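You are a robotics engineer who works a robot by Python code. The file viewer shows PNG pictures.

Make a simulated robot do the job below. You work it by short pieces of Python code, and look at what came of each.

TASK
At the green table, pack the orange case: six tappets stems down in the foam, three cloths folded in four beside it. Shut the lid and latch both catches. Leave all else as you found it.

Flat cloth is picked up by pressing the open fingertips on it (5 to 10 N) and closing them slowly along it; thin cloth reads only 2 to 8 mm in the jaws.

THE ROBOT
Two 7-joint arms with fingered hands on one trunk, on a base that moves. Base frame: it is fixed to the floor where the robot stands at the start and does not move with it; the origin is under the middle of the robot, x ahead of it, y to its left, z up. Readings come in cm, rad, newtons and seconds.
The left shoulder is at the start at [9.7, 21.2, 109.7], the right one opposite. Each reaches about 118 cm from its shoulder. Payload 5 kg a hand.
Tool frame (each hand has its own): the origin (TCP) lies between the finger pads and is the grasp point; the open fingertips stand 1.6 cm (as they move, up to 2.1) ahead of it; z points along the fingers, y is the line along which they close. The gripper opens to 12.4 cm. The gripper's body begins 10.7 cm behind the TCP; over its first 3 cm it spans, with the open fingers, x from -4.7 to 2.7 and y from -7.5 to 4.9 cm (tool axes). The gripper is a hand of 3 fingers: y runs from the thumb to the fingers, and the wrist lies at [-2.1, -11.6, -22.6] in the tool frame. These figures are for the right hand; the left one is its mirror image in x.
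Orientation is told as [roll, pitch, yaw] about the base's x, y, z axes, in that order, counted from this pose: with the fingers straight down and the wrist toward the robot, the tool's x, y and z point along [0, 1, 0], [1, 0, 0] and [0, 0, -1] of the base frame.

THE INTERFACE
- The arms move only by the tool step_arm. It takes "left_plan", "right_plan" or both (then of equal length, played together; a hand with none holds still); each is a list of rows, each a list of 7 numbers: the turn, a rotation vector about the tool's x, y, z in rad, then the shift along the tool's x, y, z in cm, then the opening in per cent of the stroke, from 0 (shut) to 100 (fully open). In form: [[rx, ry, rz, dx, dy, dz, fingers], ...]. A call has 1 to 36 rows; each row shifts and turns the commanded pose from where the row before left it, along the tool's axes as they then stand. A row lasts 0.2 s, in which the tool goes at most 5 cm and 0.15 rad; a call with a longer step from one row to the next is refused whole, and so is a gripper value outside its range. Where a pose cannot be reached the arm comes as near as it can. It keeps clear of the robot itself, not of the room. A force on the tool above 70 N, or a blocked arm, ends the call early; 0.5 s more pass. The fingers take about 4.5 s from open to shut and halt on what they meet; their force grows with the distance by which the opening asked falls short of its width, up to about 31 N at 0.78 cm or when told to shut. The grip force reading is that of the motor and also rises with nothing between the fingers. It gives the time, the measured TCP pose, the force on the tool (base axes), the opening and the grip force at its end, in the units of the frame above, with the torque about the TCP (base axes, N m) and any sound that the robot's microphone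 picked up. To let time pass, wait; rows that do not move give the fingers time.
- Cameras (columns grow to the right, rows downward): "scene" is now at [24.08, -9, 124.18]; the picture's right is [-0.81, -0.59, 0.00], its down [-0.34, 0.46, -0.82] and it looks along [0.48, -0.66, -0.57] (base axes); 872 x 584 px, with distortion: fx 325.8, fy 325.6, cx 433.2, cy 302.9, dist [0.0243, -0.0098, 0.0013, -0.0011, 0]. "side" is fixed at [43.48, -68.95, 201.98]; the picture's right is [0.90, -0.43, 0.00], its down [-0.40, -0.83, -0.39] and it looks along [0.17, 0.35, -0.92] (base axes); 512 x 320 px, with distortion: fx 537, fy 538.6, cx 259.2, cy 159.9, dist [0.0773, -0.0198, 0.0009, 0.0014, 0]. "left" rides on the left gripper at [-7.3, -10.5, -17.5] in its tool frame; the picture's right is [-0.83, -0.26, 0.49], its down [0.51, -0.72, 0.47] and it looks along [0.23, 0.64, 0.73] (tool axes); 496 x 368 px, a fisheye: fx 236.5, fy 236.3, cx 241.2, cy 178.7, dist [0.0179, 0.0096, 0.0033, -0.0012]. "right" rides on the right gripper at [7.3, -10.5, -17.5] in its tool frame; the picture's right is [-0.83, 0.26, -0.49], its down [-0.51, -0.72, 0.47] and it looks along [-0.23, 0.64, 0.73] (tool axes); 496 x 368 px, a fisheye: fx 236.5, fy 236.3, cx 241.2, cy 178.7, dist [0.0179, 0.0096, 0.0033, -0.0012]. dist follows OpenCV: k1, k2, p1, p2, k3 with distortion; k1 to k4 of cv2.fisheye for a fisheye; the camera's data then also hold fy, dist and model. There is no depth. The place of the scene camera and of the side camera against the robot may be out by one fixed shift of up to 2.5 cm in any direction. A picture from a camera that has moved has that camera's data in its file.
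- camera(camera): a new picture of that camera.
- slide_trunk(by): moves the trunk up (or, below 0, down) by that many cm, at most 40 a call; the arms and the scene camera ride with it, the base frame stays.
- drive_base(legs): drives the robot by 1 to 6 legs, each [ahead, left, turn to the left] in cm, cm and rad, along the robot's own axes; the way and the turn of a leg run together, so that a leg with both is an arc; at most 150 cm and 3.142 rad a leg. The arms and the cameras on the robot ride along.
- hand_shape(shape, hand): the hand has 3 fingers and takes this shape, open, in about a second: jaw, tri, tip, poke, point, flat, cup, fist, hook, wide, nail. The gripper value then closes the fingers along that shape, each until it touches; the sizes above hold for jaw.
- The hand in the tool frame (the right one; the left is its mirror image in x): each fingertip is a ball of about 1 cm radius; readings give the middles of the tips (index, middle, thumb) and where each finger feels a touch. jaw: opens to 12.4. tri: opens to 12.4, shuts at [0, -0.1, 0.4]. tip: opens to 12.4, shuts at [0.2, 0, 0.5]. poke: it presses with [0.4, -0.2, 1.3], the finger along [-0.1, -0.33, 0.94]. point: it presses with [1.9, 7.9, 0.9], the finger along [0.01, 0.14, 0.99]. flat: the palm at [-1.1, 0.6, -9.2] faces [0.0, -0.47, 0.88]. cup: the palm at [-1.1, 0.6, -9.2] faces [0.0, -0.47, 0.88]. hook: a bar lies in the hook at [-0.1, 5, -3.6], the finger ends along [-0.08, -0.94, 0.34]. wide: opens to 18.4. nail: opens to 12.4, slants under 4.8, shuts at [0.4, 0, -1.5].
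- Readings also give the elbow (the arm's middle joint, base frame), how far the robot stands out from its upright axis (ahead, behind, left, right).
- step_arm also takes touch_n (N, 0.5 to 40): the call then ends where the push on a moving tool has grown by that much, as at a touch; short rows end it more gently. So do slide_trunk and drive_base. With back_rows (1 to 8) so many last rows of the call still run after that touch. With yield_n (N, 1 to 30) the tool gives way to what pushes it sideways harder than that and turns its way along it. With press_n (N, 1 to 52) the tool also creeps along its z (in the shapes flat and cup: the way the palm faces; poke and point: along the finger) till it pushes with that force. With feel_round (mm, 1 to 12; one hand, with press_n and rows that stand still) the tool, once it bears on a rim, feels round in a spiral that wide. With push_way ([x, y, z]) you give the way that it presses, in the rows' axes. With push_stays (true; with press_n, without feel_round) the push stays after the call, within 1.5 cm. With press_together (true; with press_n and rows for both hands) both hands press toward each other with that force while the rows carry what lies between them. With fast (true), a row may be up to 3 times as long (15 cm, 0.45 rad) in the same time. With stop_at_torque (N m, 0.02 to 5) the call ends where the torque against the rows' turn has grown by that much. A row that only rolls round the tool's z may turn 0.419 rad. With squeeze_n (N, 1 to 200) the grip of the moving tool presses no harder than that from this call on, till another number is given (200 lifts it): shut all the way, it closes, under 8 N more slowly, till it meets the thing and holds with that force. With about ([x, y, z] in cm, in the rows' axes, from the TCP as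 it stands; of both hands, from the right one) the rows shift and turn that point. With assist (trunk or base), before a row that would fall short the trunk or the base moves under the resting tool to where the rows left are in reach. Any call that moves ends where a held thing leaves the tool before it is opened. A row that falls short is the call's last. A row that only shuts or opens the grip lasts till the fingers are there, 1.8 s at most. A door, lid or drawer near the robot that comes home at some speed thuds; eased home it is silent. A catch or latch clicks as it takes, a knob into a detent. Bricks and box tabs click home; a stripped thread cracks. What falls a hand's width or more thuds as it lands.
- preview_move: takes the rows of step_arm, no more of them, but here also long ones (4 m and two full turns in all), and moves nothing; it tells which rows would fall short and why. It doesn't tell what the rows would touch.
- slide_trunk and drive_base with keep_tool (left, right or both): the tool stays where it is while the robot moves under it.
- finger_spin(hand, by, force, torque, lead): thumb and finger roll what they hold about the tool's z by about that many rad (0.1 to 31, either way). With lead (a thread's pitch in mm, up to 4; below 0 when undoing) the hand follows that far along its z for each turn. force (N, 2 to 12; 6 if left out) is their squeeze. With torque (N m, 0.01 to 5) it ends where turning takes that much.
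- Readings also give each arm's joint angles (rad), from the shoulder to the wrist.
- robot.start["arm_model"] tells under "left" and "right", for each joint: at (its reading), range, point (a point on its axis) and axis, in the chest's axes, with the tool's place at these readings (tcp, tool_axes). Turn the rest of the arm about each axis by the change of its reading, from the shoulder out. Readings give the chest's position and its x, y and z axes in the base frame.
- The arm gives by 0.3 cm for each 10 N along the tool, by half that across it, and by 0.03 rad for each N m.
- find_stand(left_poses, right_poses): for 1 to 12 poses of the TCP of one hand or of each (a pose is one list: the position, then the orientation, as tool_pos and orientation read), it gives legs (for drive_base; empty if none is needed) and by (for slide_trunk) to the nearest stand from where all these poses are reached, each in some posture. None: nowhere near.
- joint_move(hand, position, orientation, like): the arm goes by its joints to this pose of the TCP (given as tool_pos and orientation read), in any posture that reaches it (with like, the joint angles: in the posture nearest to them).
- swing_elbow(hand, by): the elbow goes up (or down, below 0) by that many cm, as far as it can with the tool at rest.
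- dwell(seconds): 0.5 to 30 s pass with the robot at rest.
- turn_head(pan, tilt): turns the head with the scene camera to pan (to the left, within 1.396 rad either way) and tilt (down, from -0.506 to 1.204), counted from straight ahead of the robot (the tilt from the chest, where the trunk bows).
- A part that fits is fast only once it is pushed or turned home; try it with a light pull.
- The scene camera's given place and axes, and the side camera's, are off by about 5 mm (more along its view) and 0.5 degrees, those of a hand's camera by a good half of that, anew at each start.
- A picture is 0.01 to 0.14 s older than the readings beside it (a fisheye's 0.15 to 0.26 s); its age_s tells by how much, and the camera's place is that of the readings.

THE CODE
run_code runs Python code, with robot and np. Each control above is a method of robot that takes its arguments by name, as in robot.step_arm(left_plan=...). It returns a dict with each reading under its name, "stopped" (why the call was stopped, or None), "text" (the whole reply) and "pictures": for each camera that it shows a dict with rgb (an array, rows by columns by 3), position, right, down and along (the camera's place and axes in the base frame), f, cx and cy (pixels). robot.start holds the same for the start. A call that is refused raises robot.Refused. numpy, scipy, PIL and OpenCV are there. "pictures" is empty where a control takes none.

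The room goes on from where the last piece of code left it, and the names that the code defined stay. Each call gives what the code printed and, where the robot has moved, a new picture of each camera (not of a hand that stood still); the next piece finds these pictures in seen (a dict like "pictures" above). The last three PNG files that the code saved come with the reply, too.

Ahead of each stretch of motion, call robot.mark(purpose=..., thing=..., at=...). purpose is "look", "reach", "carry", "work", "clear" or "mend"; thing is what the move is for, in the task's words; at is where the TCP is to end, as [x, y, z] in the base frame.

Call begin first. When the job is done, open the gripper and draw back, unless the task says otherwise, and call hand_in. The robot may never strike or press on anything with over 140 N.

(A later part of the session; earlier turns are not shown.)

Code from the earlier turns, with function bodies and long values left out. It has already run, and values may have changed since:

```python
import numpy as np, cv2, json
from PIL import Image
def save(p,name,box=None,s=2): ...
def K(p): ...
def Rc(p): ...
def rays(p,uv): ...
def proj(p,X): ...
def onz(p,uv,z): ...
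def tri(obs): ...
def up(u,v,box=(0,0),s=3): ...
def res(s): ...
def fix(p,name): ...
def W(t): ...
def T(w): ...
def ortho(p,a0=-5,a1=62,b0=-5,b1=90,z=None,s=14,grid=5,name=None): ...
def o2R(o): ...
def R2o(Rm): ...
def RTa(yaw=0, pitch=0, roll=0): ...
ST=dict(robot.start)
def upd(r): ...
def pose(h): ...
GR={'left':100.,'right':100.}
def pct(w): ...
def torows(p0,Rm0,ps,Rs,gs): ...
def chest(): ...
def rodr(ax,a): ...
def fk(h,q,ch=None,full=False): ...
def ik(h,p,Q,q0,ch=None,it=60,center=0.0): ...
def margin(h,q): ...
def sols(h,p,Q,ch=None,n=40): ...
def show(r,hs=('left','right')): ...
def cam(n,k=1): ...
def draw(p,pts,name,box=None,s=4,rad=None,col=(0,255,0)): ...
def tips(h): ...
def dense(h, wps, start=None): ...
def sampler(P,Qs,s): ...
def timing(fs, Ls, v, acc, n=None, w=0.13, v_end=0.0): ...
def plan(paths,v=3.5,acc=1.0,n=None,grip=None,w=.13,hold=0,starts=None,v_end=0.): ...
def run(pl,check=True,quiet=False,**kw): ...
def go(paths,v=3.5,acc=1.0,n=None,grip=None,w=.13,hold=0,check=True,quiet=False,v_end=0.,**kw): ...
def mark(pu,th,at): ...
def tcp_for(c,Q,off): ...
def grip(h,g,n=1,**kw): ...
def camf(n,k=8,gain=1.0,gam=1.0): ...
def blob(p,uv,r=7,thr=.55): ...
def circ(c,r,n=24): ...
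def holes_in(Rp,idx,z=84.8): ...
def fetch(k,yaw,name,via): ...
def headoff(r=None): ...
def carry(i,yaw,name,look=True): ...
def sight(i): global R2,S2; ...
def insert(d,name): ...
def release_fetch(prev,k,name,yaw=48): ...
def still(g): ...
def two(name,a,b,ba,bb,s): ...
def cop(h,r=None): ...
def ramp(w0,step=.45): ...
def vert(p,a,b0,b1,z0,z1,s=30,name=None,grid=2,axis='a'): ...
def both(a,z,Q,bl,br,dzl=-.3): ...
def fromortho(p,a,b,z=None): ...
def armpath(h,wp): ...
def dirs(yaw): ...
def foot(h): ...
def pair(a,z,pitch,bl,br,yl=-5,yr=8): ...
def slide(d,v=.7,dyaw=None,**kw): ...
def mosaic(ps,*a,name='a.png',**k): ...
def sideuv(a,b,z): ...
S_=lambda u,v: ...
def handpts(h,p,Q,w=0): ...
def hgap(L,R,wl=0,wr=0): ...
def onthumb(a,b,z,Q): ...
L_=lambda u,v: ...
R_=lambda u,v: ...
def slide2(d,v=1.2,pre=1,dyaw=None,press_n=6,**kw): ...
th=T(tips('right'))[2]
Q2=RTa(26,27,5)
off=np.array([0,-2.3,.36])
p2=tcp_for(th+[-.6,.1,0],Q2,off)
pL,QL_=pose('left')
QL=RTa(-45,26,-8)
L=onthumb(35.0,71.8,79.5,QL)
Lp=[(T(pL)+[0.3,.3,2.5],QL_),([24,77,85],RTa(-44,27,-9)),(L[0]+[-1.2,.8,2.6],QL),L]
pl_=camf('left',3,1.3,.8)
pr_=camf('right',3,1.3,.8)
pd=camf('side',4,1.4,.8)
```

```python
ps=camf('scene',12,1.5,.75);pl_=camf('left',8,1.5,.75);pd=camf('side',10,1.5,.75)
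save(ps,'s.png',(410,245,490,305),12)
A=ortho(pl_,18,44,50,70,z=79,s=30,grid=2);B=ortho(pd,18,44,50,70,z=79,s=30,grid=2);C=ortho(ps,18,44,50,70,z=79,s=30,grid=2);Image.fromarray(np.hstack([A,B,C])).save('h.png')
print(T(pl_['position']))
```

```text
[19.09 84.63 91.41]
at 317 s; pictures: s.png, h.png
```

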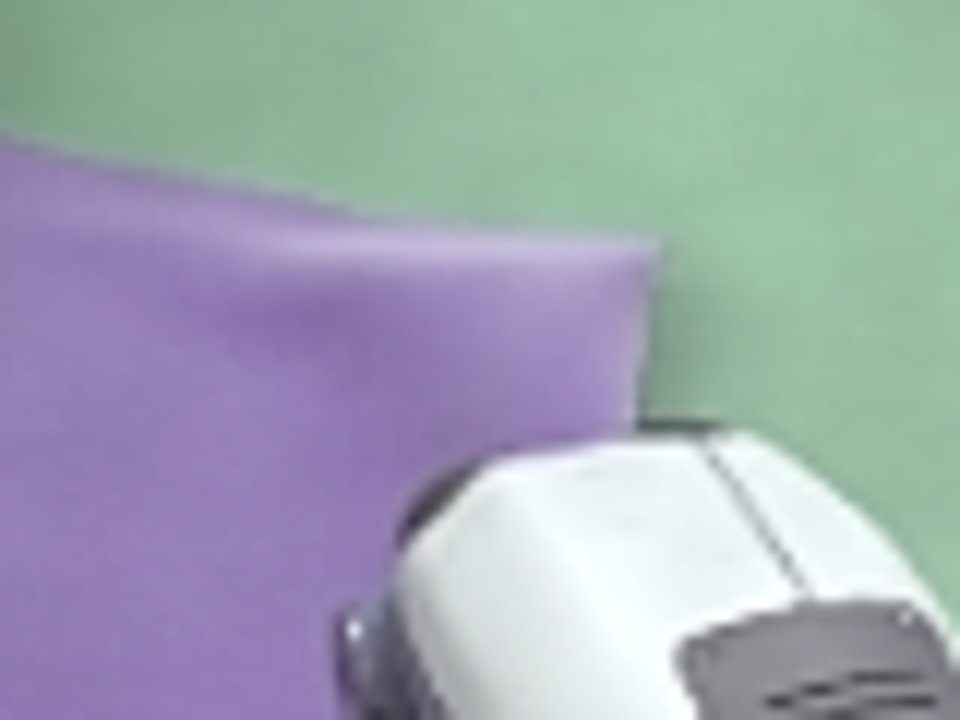

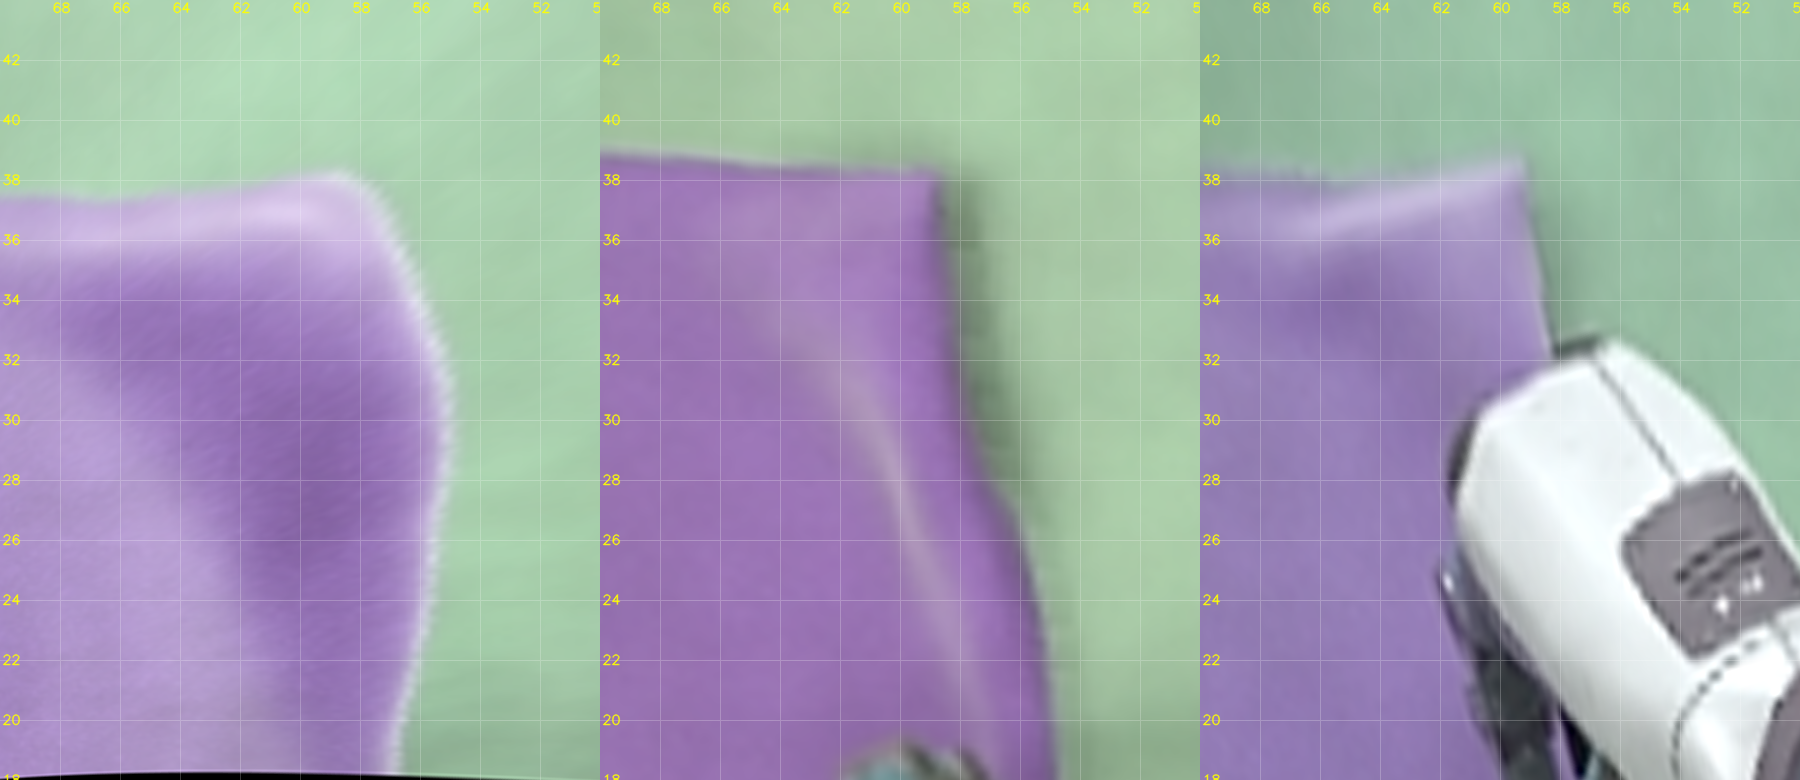

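```python
pL,QL_=pose('left');pR,QR_=pose('right')
Lp=[(T(pL)+[-.3,.2,3],RTa(-33,25,-7)),([26,80,86],RTa(-55,15,-4)),([16.5,74,86],RTa(-80,4,-1)),([15.0,68.1,83.5],RTa(-90,0))]
Rp=[(T(pR)+[.3,0,3],RTa(28,25,4)),([24,56.5,87],RTa(52,14,2)),([33.5,62,86.5],RTa(80,4,0)),([35.0,67.8,83.5],RTa(90,0))]
armpath('left',Lp+[([15,68.1,79.5],RTa(-90,0)),([15,73,95],RTa(-90,0)),([15,57,81.4],RTa(-90,-15))]);armpath('right',Rp+[([35,67.8,79.7],RTa(90,0)),([35,73,95],RTa(90,3)),([35,57,81.6],RTa(90,25))])
for a,b in zip(Lp,Rp): print(hgap(a,b,5,5))
g5=pct(5.2)
pl=plan({'left':Lp,'right':Rp},v=3,acc=.8,grip={'left':lambda u:g5*min(1,max(0,(u-.15)/.5)),'right':lambda u:pct(2.5)+(g5-pct(2.5))*min(1,max(0,(u-.15)/.5))})
print(len(pl['left_plan']),robot.preview_move(**pl)['text'])
```

```text
[36.09 79.59 82.44] [ 1.74  0.35 -0.76  0.9   1.66 -1.01 -0.84] 0.0 elb [-21.32  87.58  92.16] wrist [22.11 94.49 97.6 ]
[26 80 86] [ 1.79  0.46 -0.8   1.04  1.73 -1.37 -0.96] 0.001 elb [-23.67  91.4   94.83] wrist [ 19.3   96.01 104.6 ]
[16.5 74.  86. ] [ 1.78  0.5  -0.89  1.31  1.74 -1.6  -1.06] 0.001 elb [-25.32  92.81  94.71] wrist [ 16.7   87.36 107.66]
[15.  68.1 83.5] [ 1.77  0.46 -0.95  1.39  1.7  -1.63 -1.11] 0.0 elb [-23.85  91.    93.62] wrist [ 17.14  79.68 106.06]
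[15.  68.1 79.5] [ 1.73  0.46 -0.96  1.38  1.68 -1.6  -1.15] 0.0 elb [-24.54  90.72  91.86] wrist [ 17.14  79.68 102.06]
[15 73 95] [ 1.91  0.47 -0.89  1.32  1.79 -1.77 -1.09] 0.0 elb [-22.72  92.35  99.84] wrist [ 17.14  84.58 117.56]
[15.  57.  81.4] [ 1.83  0.32 -1.13  1.5   1.5  -1.61 -0.86] 0.0 elb [-18.65  85.95  95.02] wrist [ 17.14  62.34 106.18]
[14.01 55.96 83.79] [ 1.51  0.8  -1.07  2.27  0.23 -1.34  1.2 ] 0.0 elb [ 0.27  0.3  88.77] wrist [-1.86 43.32 99.15]
[24.  56.5 87. ] [ 1.78  0.86 -1.13  1.91  0.96 -0.97  0.55] 0.0 elb [ 3.72 -0.22 97.87] wrist [ 16.03  41.56 106.  ]
[33.5 62.  86.5] [ 1.97  0.59 -1.21  1.29  1.59 -1.07 -0.4 ] 0.0 elb [  8.3   12.7  101.74] wrist [ 33.32  48.7  108.19]
[35.  67.8 83.5] [ 1.99  0.39 -1.23  0.99  1.66 -1.17 -0.68] 0.0 elb [  8.65  22.51 102.03] wrist [ 37.13  56.21 106.05]
[35.  67.8 79.7] [ 1.95  0.38 -1.24  0.98  1.66 -1.13 -0.71] 0.0 elb [  8.3   22.63 100.2 ] wrist [ 37.13  56.21 102.25]
[35 73 95] [ 2.12  0.29 -1.19  0.87  1.7  -1.23 -0.66] 0.0 elb [  8.61  27.56 107.91] wrist [ 37.13  60.25 116.92]
[35.  57.  81.6] [ 1.69  0.68 -0.96  1.25  1.95 -0.95 -0.98] 0.0 elb [ 4.74  7.03 93.  ] wrist [37.13 36.97 97.15]
(np.float64(24.1), array([18.19, 85.27, 95.24]), array([16.48, 58.03, 90.51]))
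(np.float64(13.18), array([27.9 , 76.11, 92.07]), array([26.04, 60.47, 92.97]))
(np.float64(11.45), array([19.33, 69.97, 92.93]), array([33.22, 66.58, 93.46]))
(np.float64(11.45), array([17.1, 64.7, 94. ]), array([ 27.7,  56.8, 102. ]))
15 every row is in reach
left fingertips at the last pose, as now bent (base frame): [[76.7, 3.3, 82.0], [79.1, 2.6, 82.1], [78.1, 3.7, 82.4]]
right fingertips at the last pose, as now bent (base frame): [[96.2, -2.2, 82.0], [98.4, -3.1, 82.0], [95.2, -6.7, 82.1]]
at 317 s; pictures: scene, side
```

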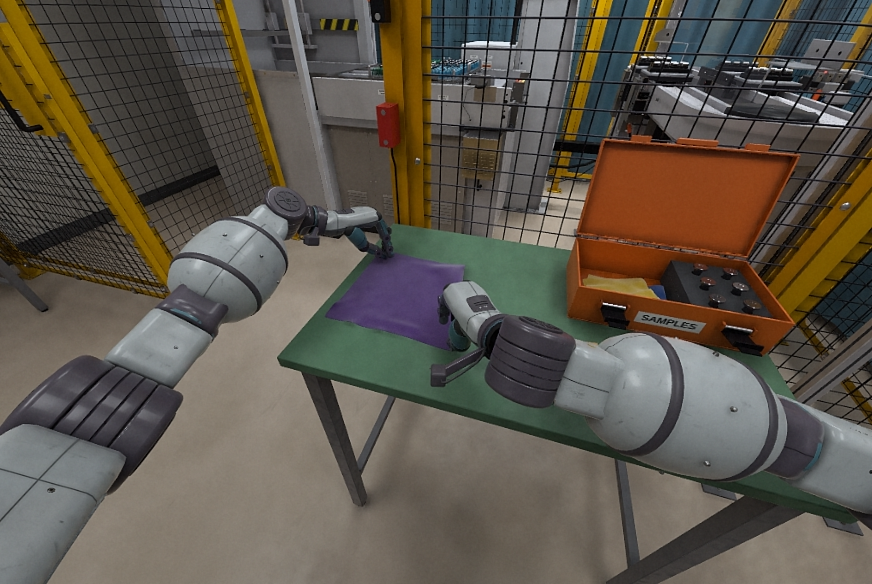

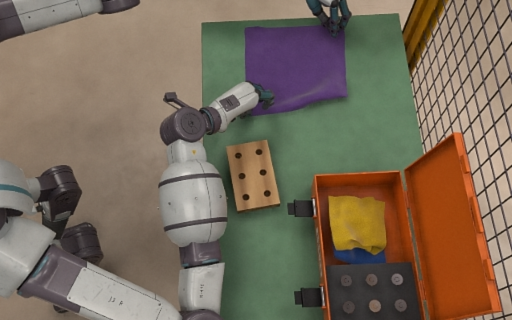

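```python
mark('reach','purple cloth: first fold',[35,67.8,83.5])
r=run(pl)
pl_=camf('left',3,1.3,.8); pr_=camf('right',3,1.3,.8);ps=camf('scene',4,1.3,.8)
A=ortho(pl_,6,44,50,86,z=78.6,s=16,grid=2);B=ortho(pr_,6,44,50,86,z=78.6,s=16,grid=2);C=ortho(ps,6,44,50,86,z=78.6,s=16,grid=2);Image.fromarray(np.hstack([A,B,C])).save('h.png')
```

```text
rows 15
t 320.2 stopped: None
left T [15.09 68.27 82.59] z [-0.    0.01 -1.  ] y [-0.   -1.   -0.01] F [-0.05 -0.13 -0.1 ] open 5.16 grip 0.1 q [ 1.76  0.45 -0.95  1.39  1.69 -1.63 -1.11] elb [-23.73  91.09  93.18]
right T [35.15 67.76 82.52] z [-0.01  0.   -1.  ] y [ 0.01  1.   -0.  ] F [-0.65  0.27 -0.3 ] open 5.03 grip 0.1 q [ 1.94  0.37 -1.12  0.99  1.57 -1.21 -0.68] elb [ 8.39 23.09 99.71]
   left joints allow a turn about the tool's z of : [1.92, -3.84]
   right joints allow a turn about the tool's z of : [2.793, -0.524]
at 320 s; pictures: scene, right, left, side, h.png
```

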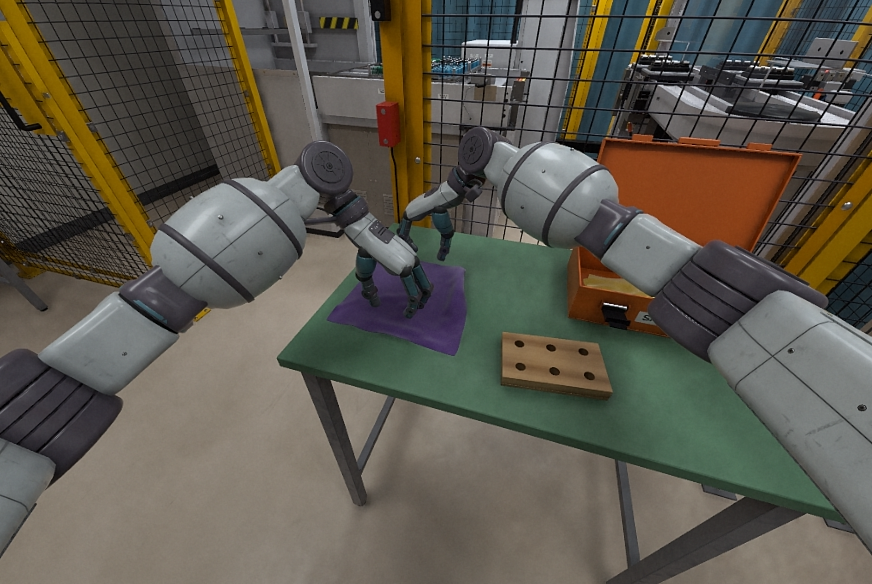

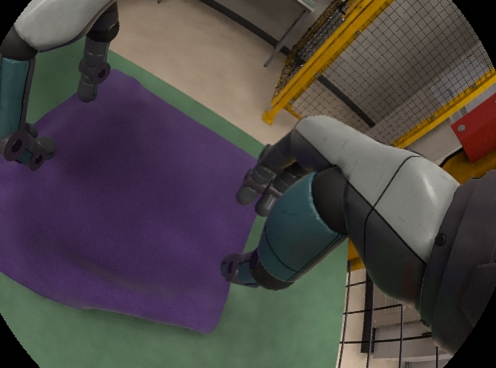

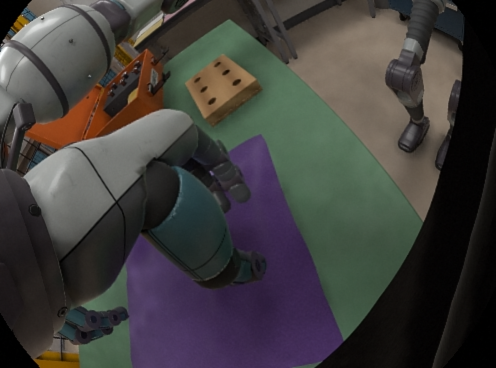

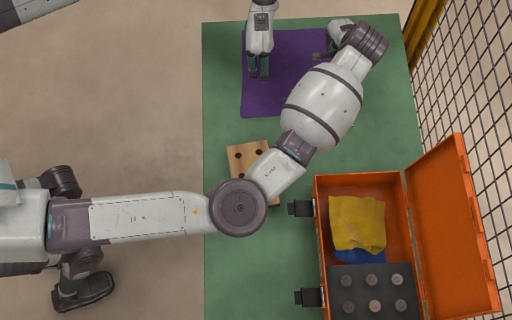

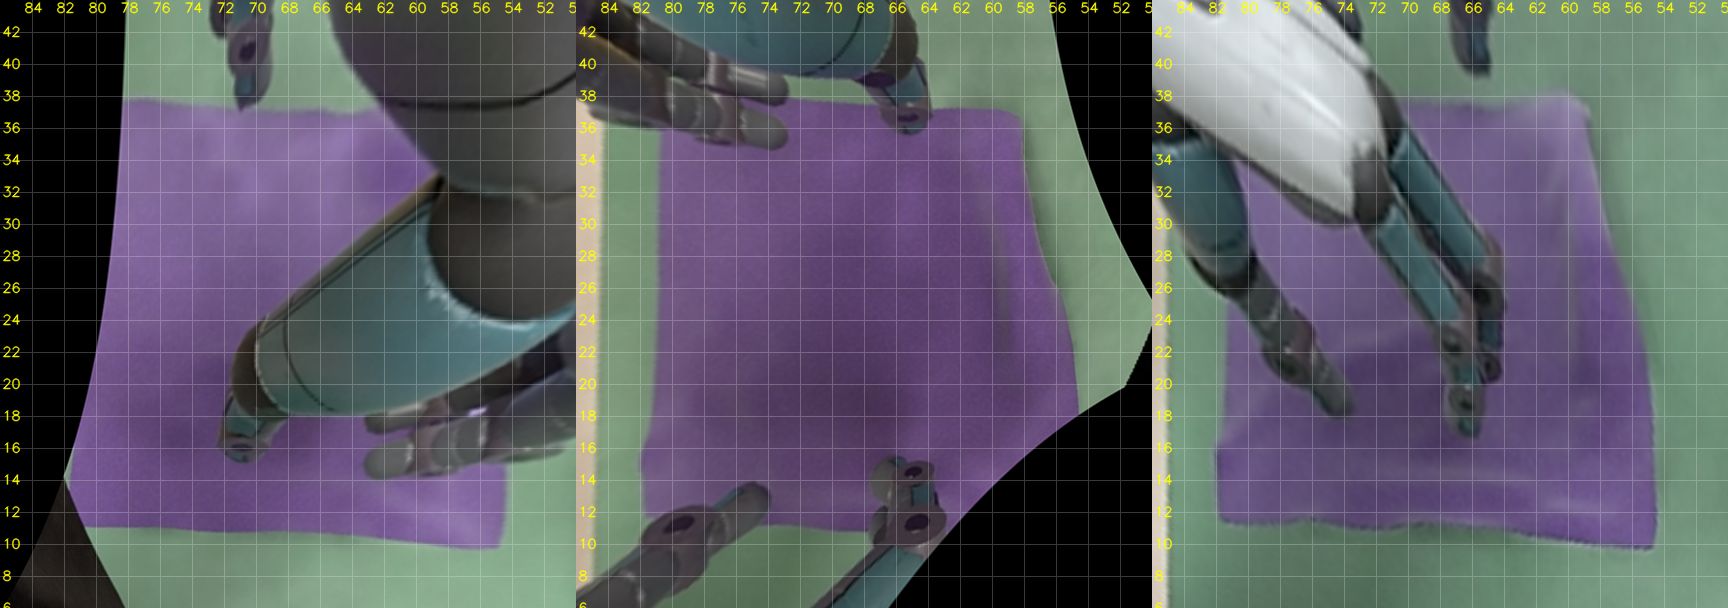

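```python
mark('reach','purple cloth: first fold',[33.8,67.4,79.7])
r=go({'left':[([14.0,68.0,81.5],RTa(-91,0)),([13.9,68.0,80.1],RTa(-91,0))],'right':[([33.9,67.4,81.5],RTa(89,-.2)),([33.8,67.4,80.3],RTa(89,-.2))]},v=1.3,acc=.5,touch_n=5)
r=robot.step_arm(left_plan=[still(g5)]*4,right_plan=[still(g5)]*4,press_n=9);show(r);print(cop('left'),cop('right'))
```

```text
rows 5
t 322.0 stopped: None
left T [13.92 68.01 80.11] z [-0. -0. -1.] y [-0.01 -1.    0.  ] F [ 0.05  0.13 -0.2 ] open 5.16 grip 0.2 q [ 1.73  0.48 -0.96  1.43  1.7  -1.6  -1.12] elb [-25.04  91.6   91.91]
right T [33.8  67.41 80.28] z [ 0.   -0.01 -1.  ] y [ 0.02  1.   -0.  ] F [-0.71  0.14 -0.1 ] open 5.03 grip 0.1 q [ 1.91  0.41 -1.15  1.07  1.56 -1.17 -0.63] elb [ 8.33 21.35 98.42]
   left joints allow a turn about the tool's z of : [1.92, -3.84]
   right joints allow a turn about the tool's z of : [2.967, -0.698]
t 323.2 stopped: None
left T [13.87 67.93 79.53] z [-0. -0. -1.] y [-0.01 -1.    0.  ] F [0.72 0.08 9.  ] open 5.25 grip 0.1 q [ 1.72  0.48 -0.97  1.42  1.69 -1.59 -1.13] elb [-25.14  91.58  91.51]
right T [33.78 67.43 79.71] z [ 0.01  0.   -1.  ] y [0.02 1.   0.  ] F [-0.81  0.64  8.9 ] open 5.04 grip 0.0 q [ 1.9   0.41 -1.15  1.06  1.55 -1.16 -0.64] elb [ 8.12 21.36 97.91]
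   left_mean force : [0.64, -0.03, 4.32]
   left_touch : [[-1.38, 3.73, 1.55], None, None]
   right_mean force : [-0.16, 0.5, 4.14]
   right_touch : [[1.38, 3.76, 1.51], None, None]
   left joints allow a turn about the tool's z of : [2.094, -3.84]
   right joints allow a turn about the tool's z of : [2.967, -0.698]
(array([-0.63,  2.77]), array([ 0.72, -0.07, -9.  ])) (array([-0.42,  1.48]), array([ 0.77,  0.67, -8.9 ]))
at 323 s; pictures: scene, right, left, side
```

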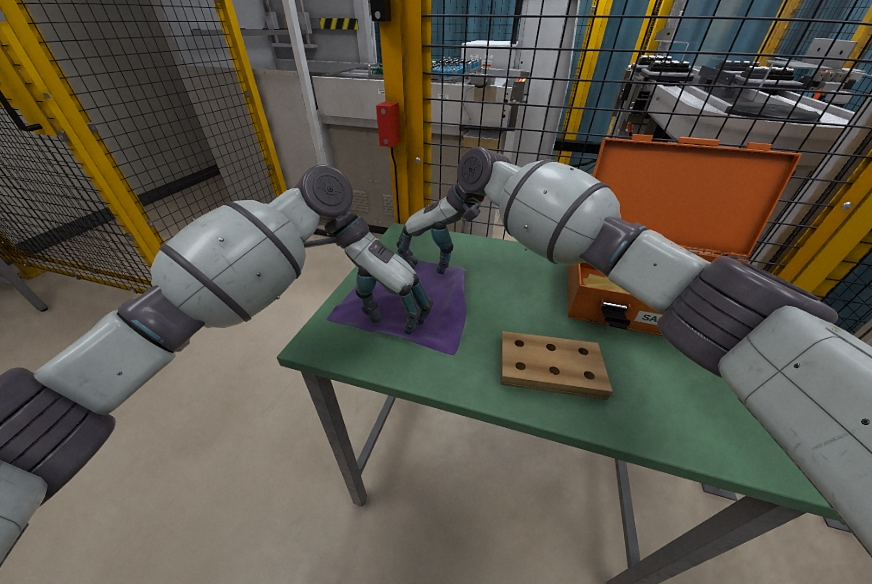

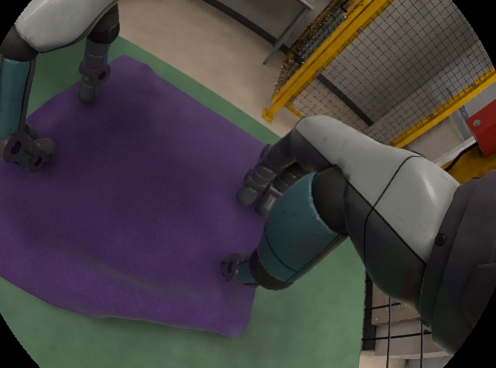

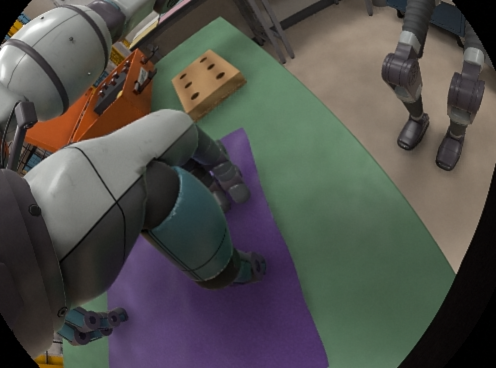

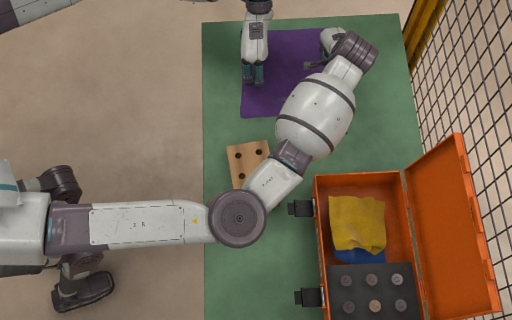

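```python
mark('work','purple cloth: first fold',[33.8,67.4,79.6])
ws=ramp(5.2)
Lr=[[-.014,0,0,0,0,0,g5]]+[still(pct(w)) for w in ws];Rr=[[-.007,0,0,0,0,0,g5]]+[still(pct(w)) for w in ws]
r=robot.step_arm(left_plan=Lr,right_plan=Rr,press_n=9,squeeze_n=12);GR['left']=GR['right']=0;show(r)
pl_=camf('left',3,1.4,.75); pr_=camf('right',3,1.4,.75);ps=camf('scene',4,1.4,.75)
two('h.png',pl_,pr_,(60,100,360,368),(0,60,300,368),2.6)
save(ps,'s.png',(320,240,490,365),6)
```

```text
t 326.8 stopped: stopped in row 9 (right hand): the held thing left the tool; the commanded pose is now the measured one
left T [13.97 67.92 79.34] z [ 0.   -0.02 -1.  ] y [-0.02 -1.    0.02] F [-0.05 -0.13  2.3 ] open 1.38 grip 11.6 q [ 1.72  0.48 -0.96  1.42  1.7  -1.59 -1.15] elb [-25.17  91.46  91.31]
right T [33.81 67.51 79.51] z [ 0.01  0.   -1.  ] y [0.02 1.   0.  ] F [-0.58  0.62  1.7 ] open 1.59 grip 12.3 q [ 1.9   0.41 -1.15  1.07  1.55 -1.15 -0.64] elb [ 8.12 21.35 97.81]
   left_mean force : [-0.15, 0.27, 7.97]
   left_touch : [[-1.37, 1.08, 1.41], None, None]
   right_mean force : [-0.11, 1.23, 8.39]
   left joints allow a turn about the tool's z of : [1.92, -3.84]
   right joints allow a turn about the tool's z of : [2.967, -0.698]
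   stopped in row 9 (right hand) : the held thing left the tool; the commanded pose is now the measured one
at 328 s; pictures: scene, right, left, side, h.png, s.png
```

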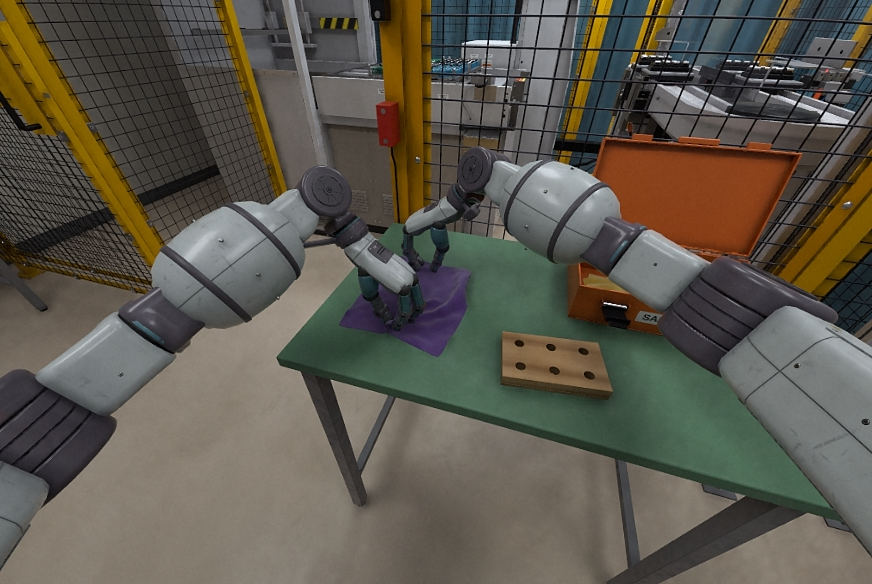

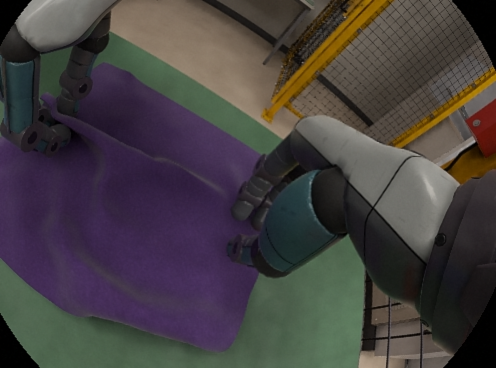

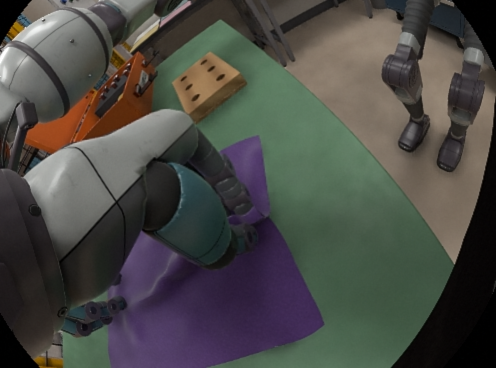

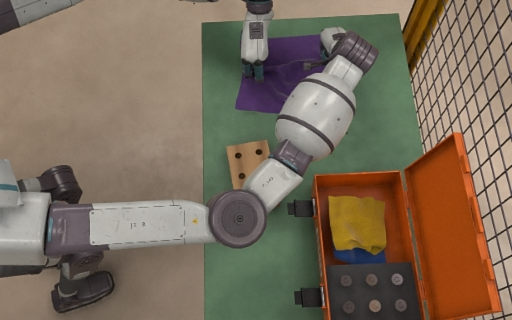

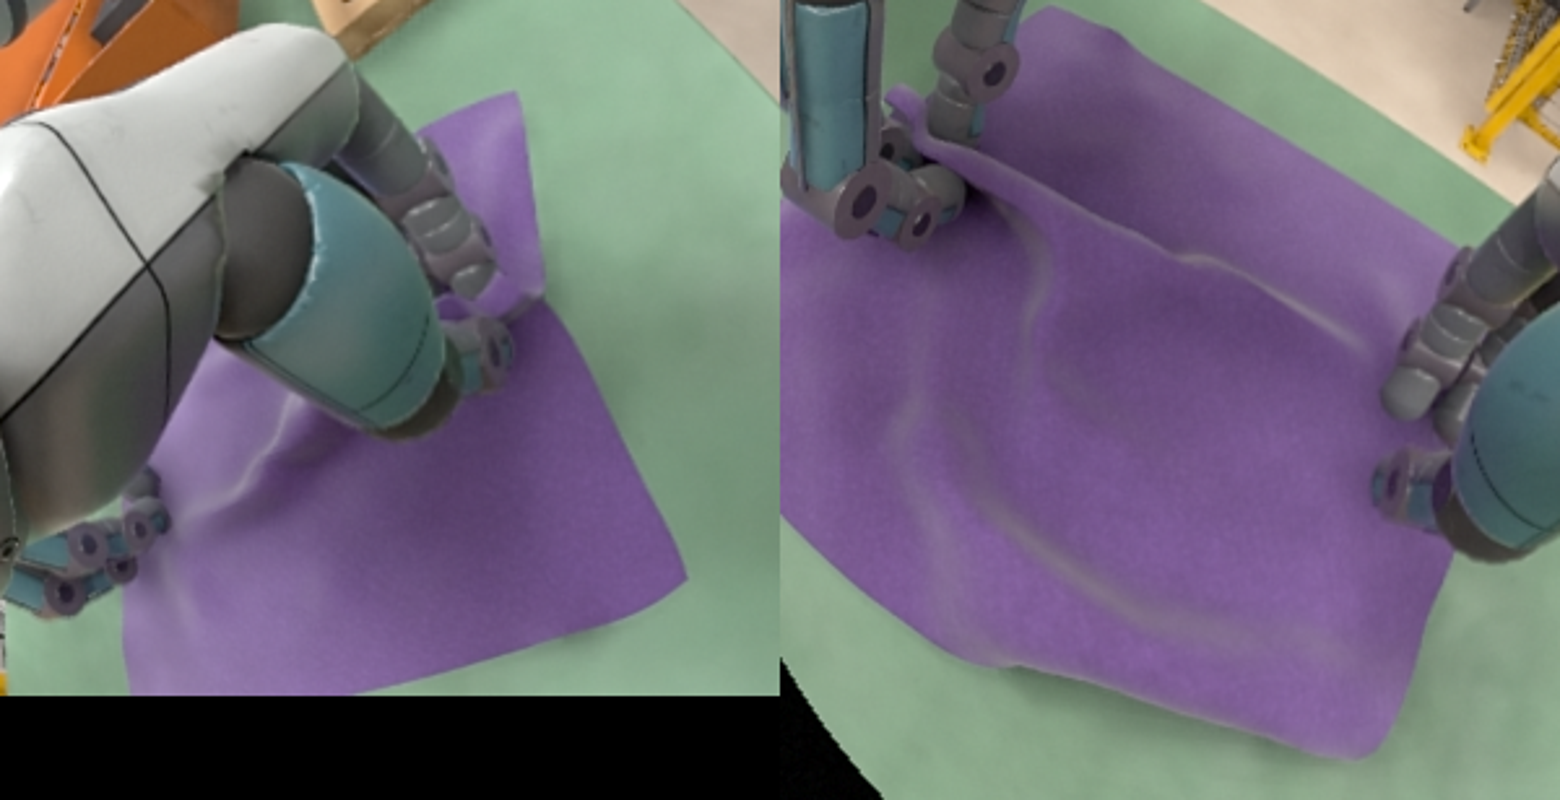

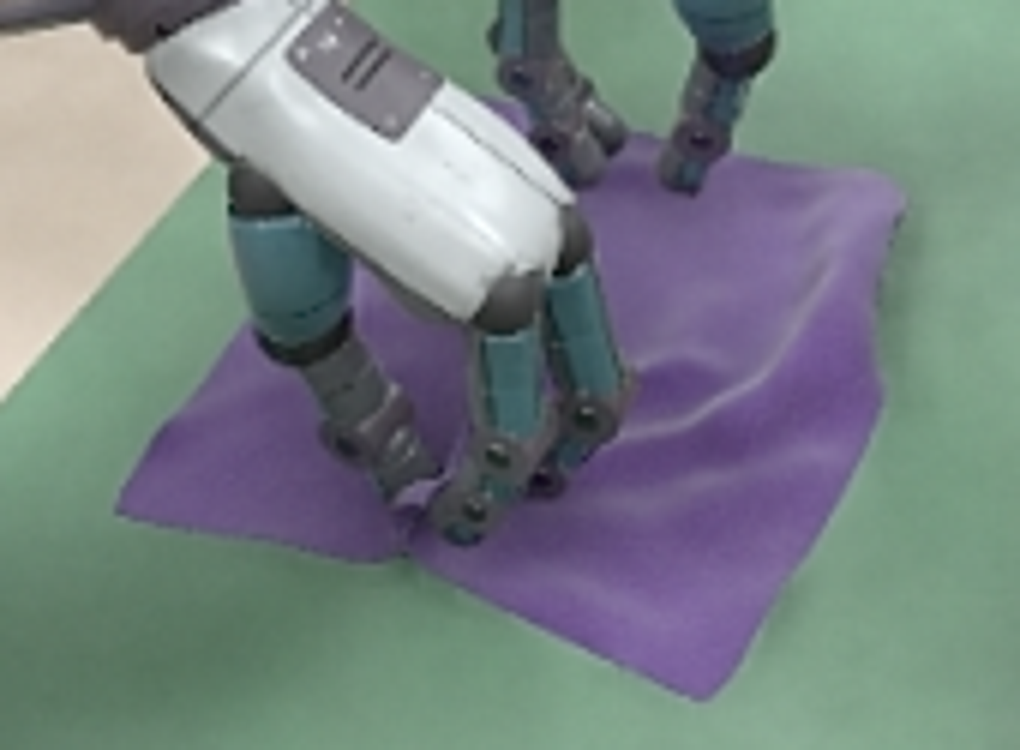

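```python
A=ortho(pl_,6,44,50,86,z=78.6,s=16,grid=2);B=ortho(pr_,6,44,50,86,z=78.6,s=16,grid=2);pd=camf('side',4,1.4,.8);C=ortho(pd,6,44,50,86,z=78.6,s=16,grid=2);Image.fromarray(np.hstack([A,B,C])).save('h.png')
print(ST['right_fingertips'],ST['left_fingertips'],cop('right'),cop('left'))
```

```text
[[0.81, 1.06, 0.3], [-1.42, 1.67, 0.31], [0.11, -0.59, -0.03]] [[-0.87, 1.0, 0.33], [1.51, 1.53, 0.38], [-0.11, -0.78, 0.07]] (array([-5.86,  0.46]), array([ 0.59,  0.62, -1.7 ])) (array([2.68, 5.87]), array([-0.05,  0.17, -2.3 ]))
at 328 s; pictures: h.png
```

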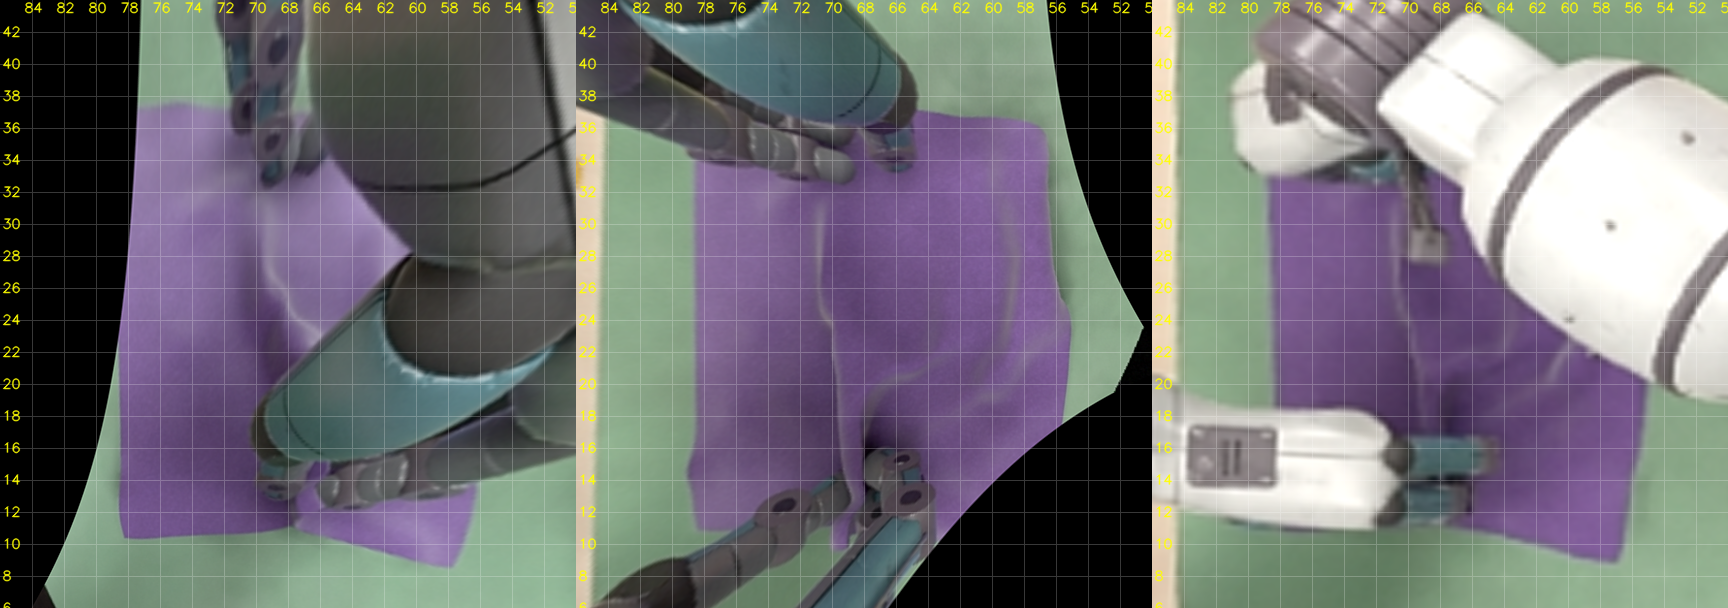

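```python
mark('mend','purple cloth: first fold',[33.2,65.4,79.7])
g48=pct(4.9)
Q=RTa(84,.8)
r=go({'right':[([33.7,67.2,81.0],RTa(88,.5)),([33.3,65.9,81.5],RTa(85,.8)),([33.2,65.4,81.0],Q),([33.2,65.4,80.2],Q)]},v=.9,acc=.5,n=9,grip={'right':lambda u:g48 if u>.15 else 0})
r=robot.step_arm(right_plan=[still(g48)]*4,press_n=10);show(r,['right']);print(cop('right'),ST['right_fingertips'])
pr_=camf('right',3,1.4,.75);save(pr_,'r.png',(0,60,300,368),3)
```

```text
rows 9
t 329.7 stopped: None
right T [33.22 65.44 80.14] z [ 0.    0.01 -1.  ] y [0.11 0.99 0.01] F [-0.3  0.2 -0.1] open 4.8 grip 0.2 q [ 1.88  0.47 -1.14  1.18  1.5  -1.13 -0.5 ] elb [ 8.08 18.   97.41]
   left_touch : [[-1.39, 1.36, 1.61], None, [-0.5, -1.59, 1.48]]
   right joints allow a turn about the tool's z of : [3.142, -1.047]
t 330.7 stopped: None
right T [33.19 65.44 79.69] z [ 0.    0.01 -1.  ] y [0.1  0.99 0.01] F [-1.02 -0.42 10.5 ] open 4.89 grip 0.1 q [ 1.87  0.47 -1.14  1.17  1.5  -1.13 -0.5 ] elb [ 8.04 18.18 97.2 ]
   left_mean force : [0.13, -0.14, 5.15]
   left_touch : [[-1.37, 1.28, 1.62], None, [-0.44, -1.66, 1.66]]
   right_mean force : [-0.7, 0.29, 5.46]
   right_touch : [[1.38, 3.55, 1.65], None, [0.46, -3.99, 1.65]]
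   right joints allow a turn about the tool's z of : [3.142, -1.047]
(array([-0.34, -2.1 ]), array([  0.97,  -0.45, -10.5 ])) [[0.93, 3.29, 0.54], [-1.41, 3.47, 0.54], [-0.09, -3.48, 0.42]]
at 331 s; pictures: scene, right, side, r.png
```

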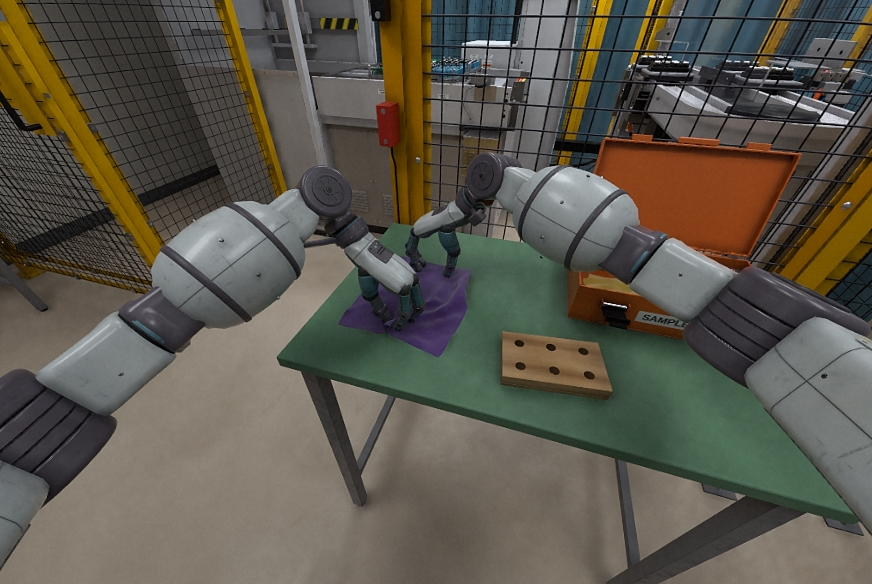

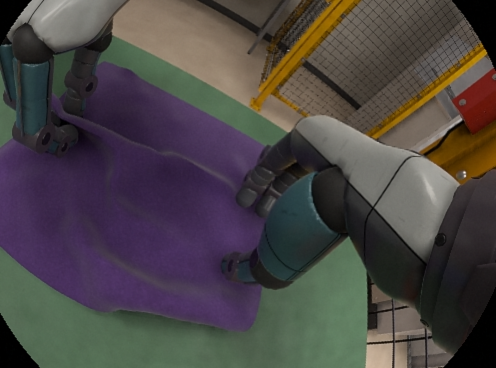

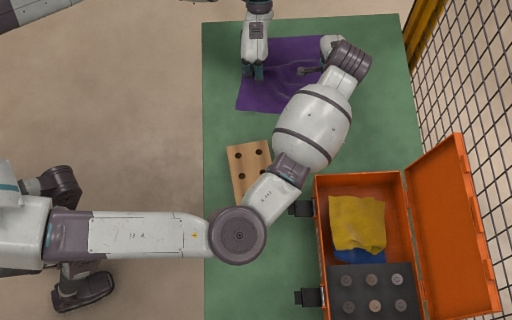

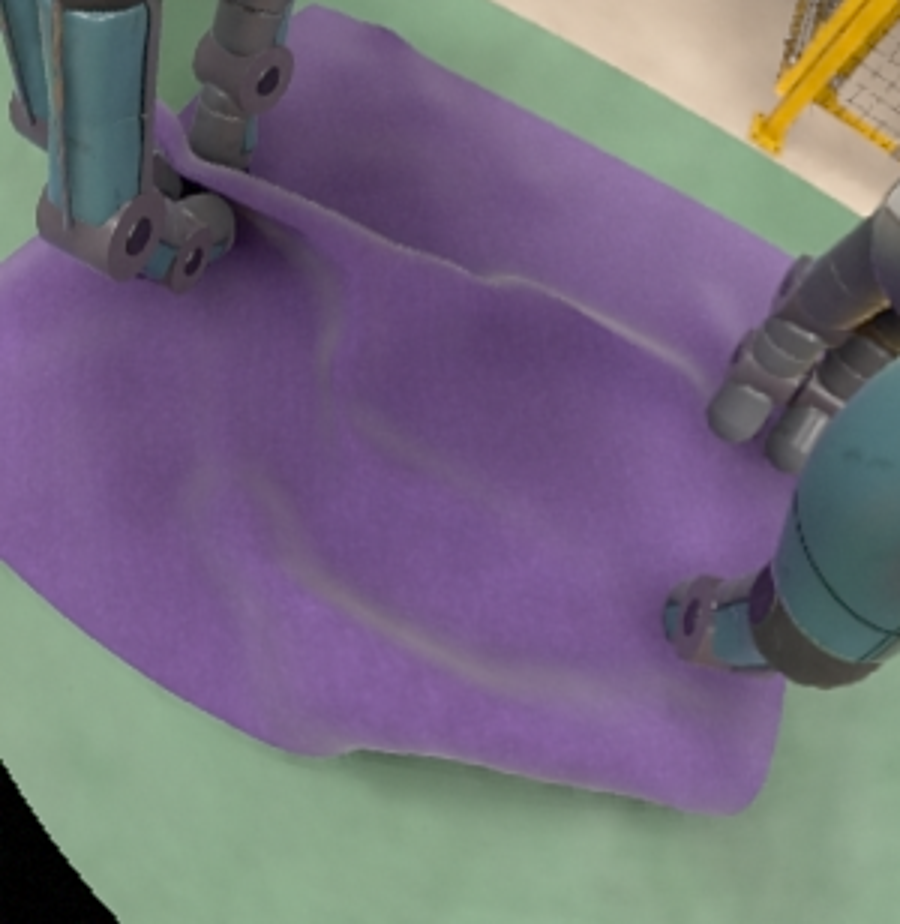

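```python
mark('work','purple cloth: first fold',[33.2,65.4,79.6])
ws=ramp(4.9,.38)
Rr=[still(pct(w)) for w in ws];Rr[0][0]=.004
r=robot.step_arm(right_plan=Rr,press_n=10,squeeze_n=12);GR['right']=0;show(r)
pr_=camf('right',3,1.4,.75);save(pr_,'r.png',(0,60,300,368),3)
ps=camf('scene',4,1.4,.75);save(ps,'s.png',(320,240,490,365),6)
```

```text
t 333.7 stopped: None
left T [13.92 67.89 79.48] z [ 0.   -0.01 -1.  ] y [-0.02 -1.    0.01] F [0.28 0.12 4.8 ] open 1.07 grip 0.6 q [ 1.72  0.47 -0.96  1.42  1.7  -1.59 -1.15] elb [-25.17  91.46  91.31]
right T [33.2  65.55 79.51] z [ 0.    0.02 -1.  ] y [0.11 0.99 0.02] F [-0.84  2.79 10.5 ] open 1.21 grip 11.7 q [ 1.87  0.47 -1.13  1.17  1.5  -1.12 -0.51] elb [ 7.98 18.04 96.92]
   left_mean force : [0.07, -0.21, 5.02]
   left_touch : [[-1.33, 1.36, 1.6], None, [-0.51, -1.69, 1.64]]
   right_mean force : [0.16, 1.66, 9.08]
   right_touch : [[1.42, 1.13, 1.35], None, None]
   right joints allow a turn about the tool's z of : [3.142, -1.047]
at 334 s; pictures: scene, right, side, r.png, s.png
```

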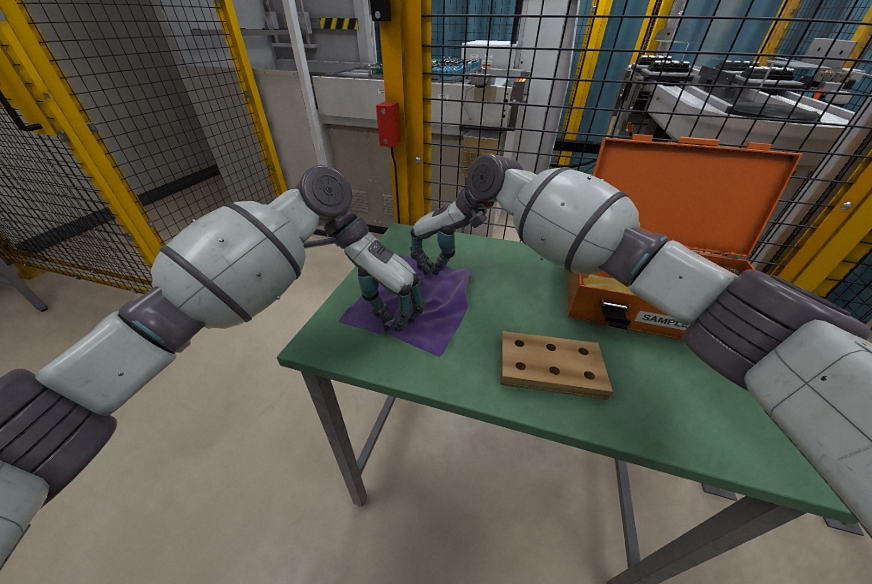

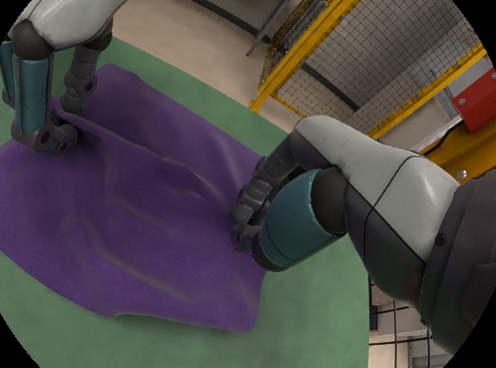

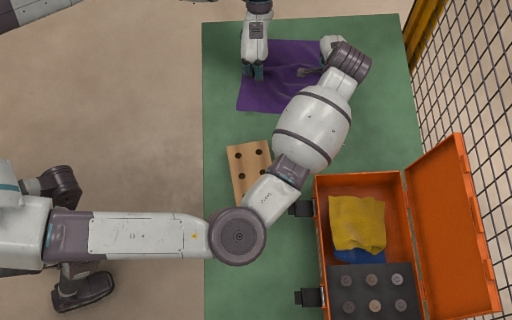

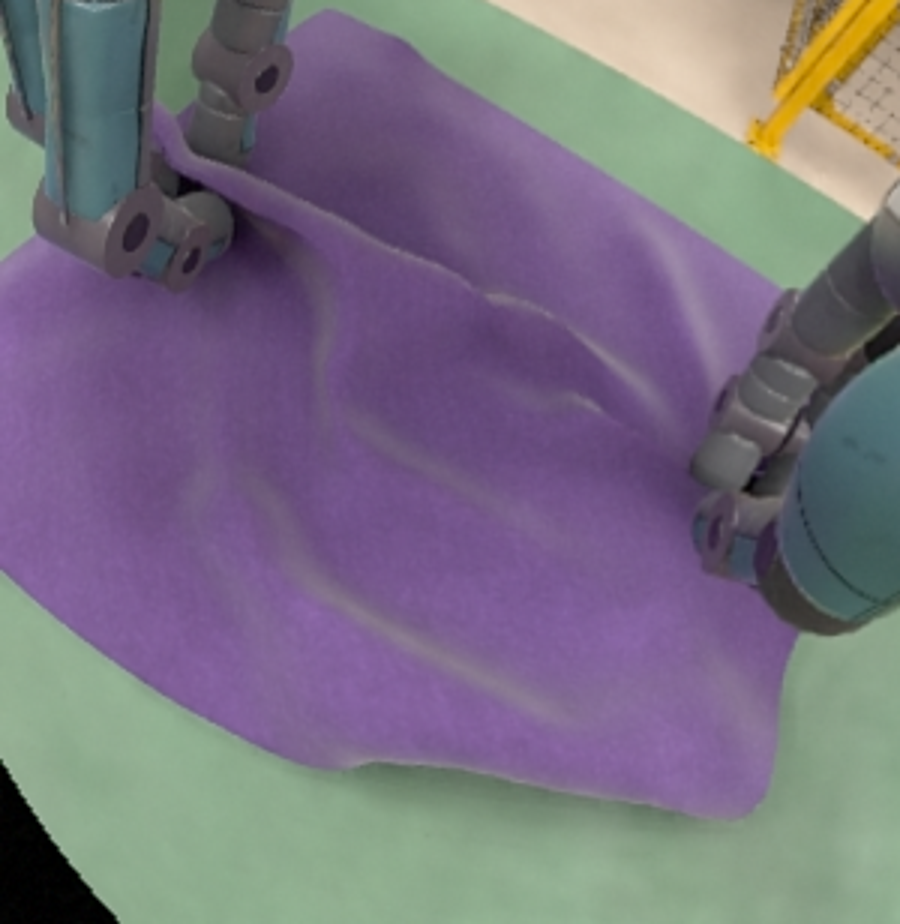

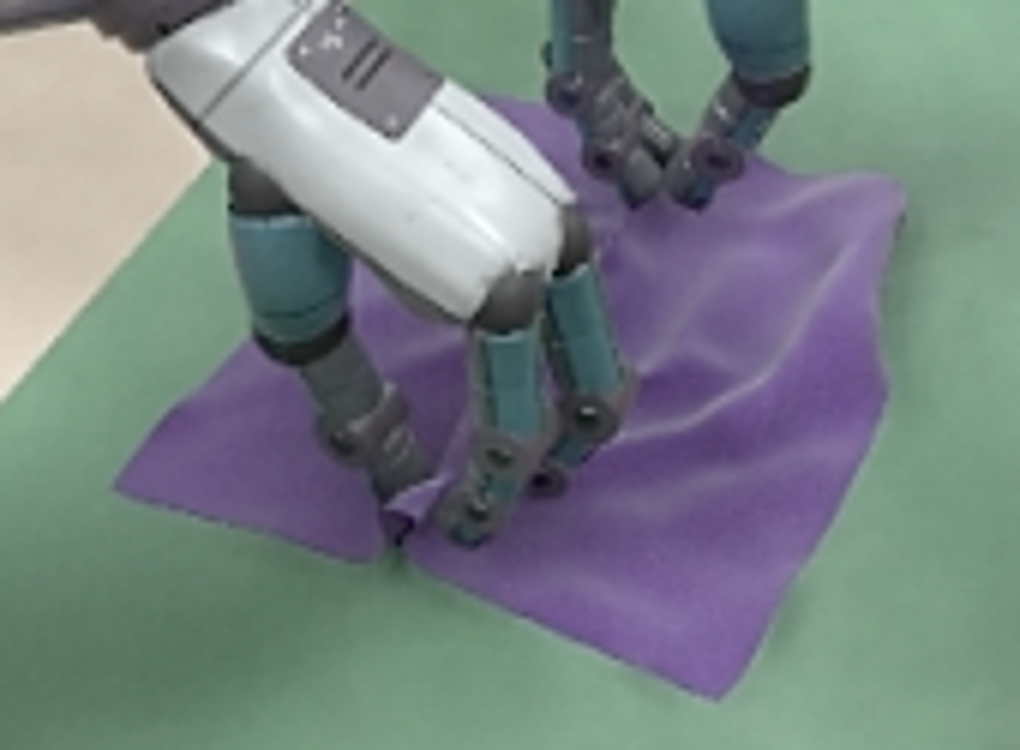

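```python
pr_=camf('right',16,2.2,.8);pl_=camf('left',16,2.0,.8);ps=camf('scene',16,2.0,.8)
save(pr_,'r.png',(190,175,290,295),9)
save(pl_,'l.png',(50,240,190,368),7)
save(ps,'s.png',(405,245,475,295),14)
print(ST['right_fingertips'])
```

```text
[[0.93, 1.08, 0.35], [-1.48, 1.21, 0.28], [0.1, -0.64, 0.03]]
at 334 s; pictures: r.png, l.png, s.png
```

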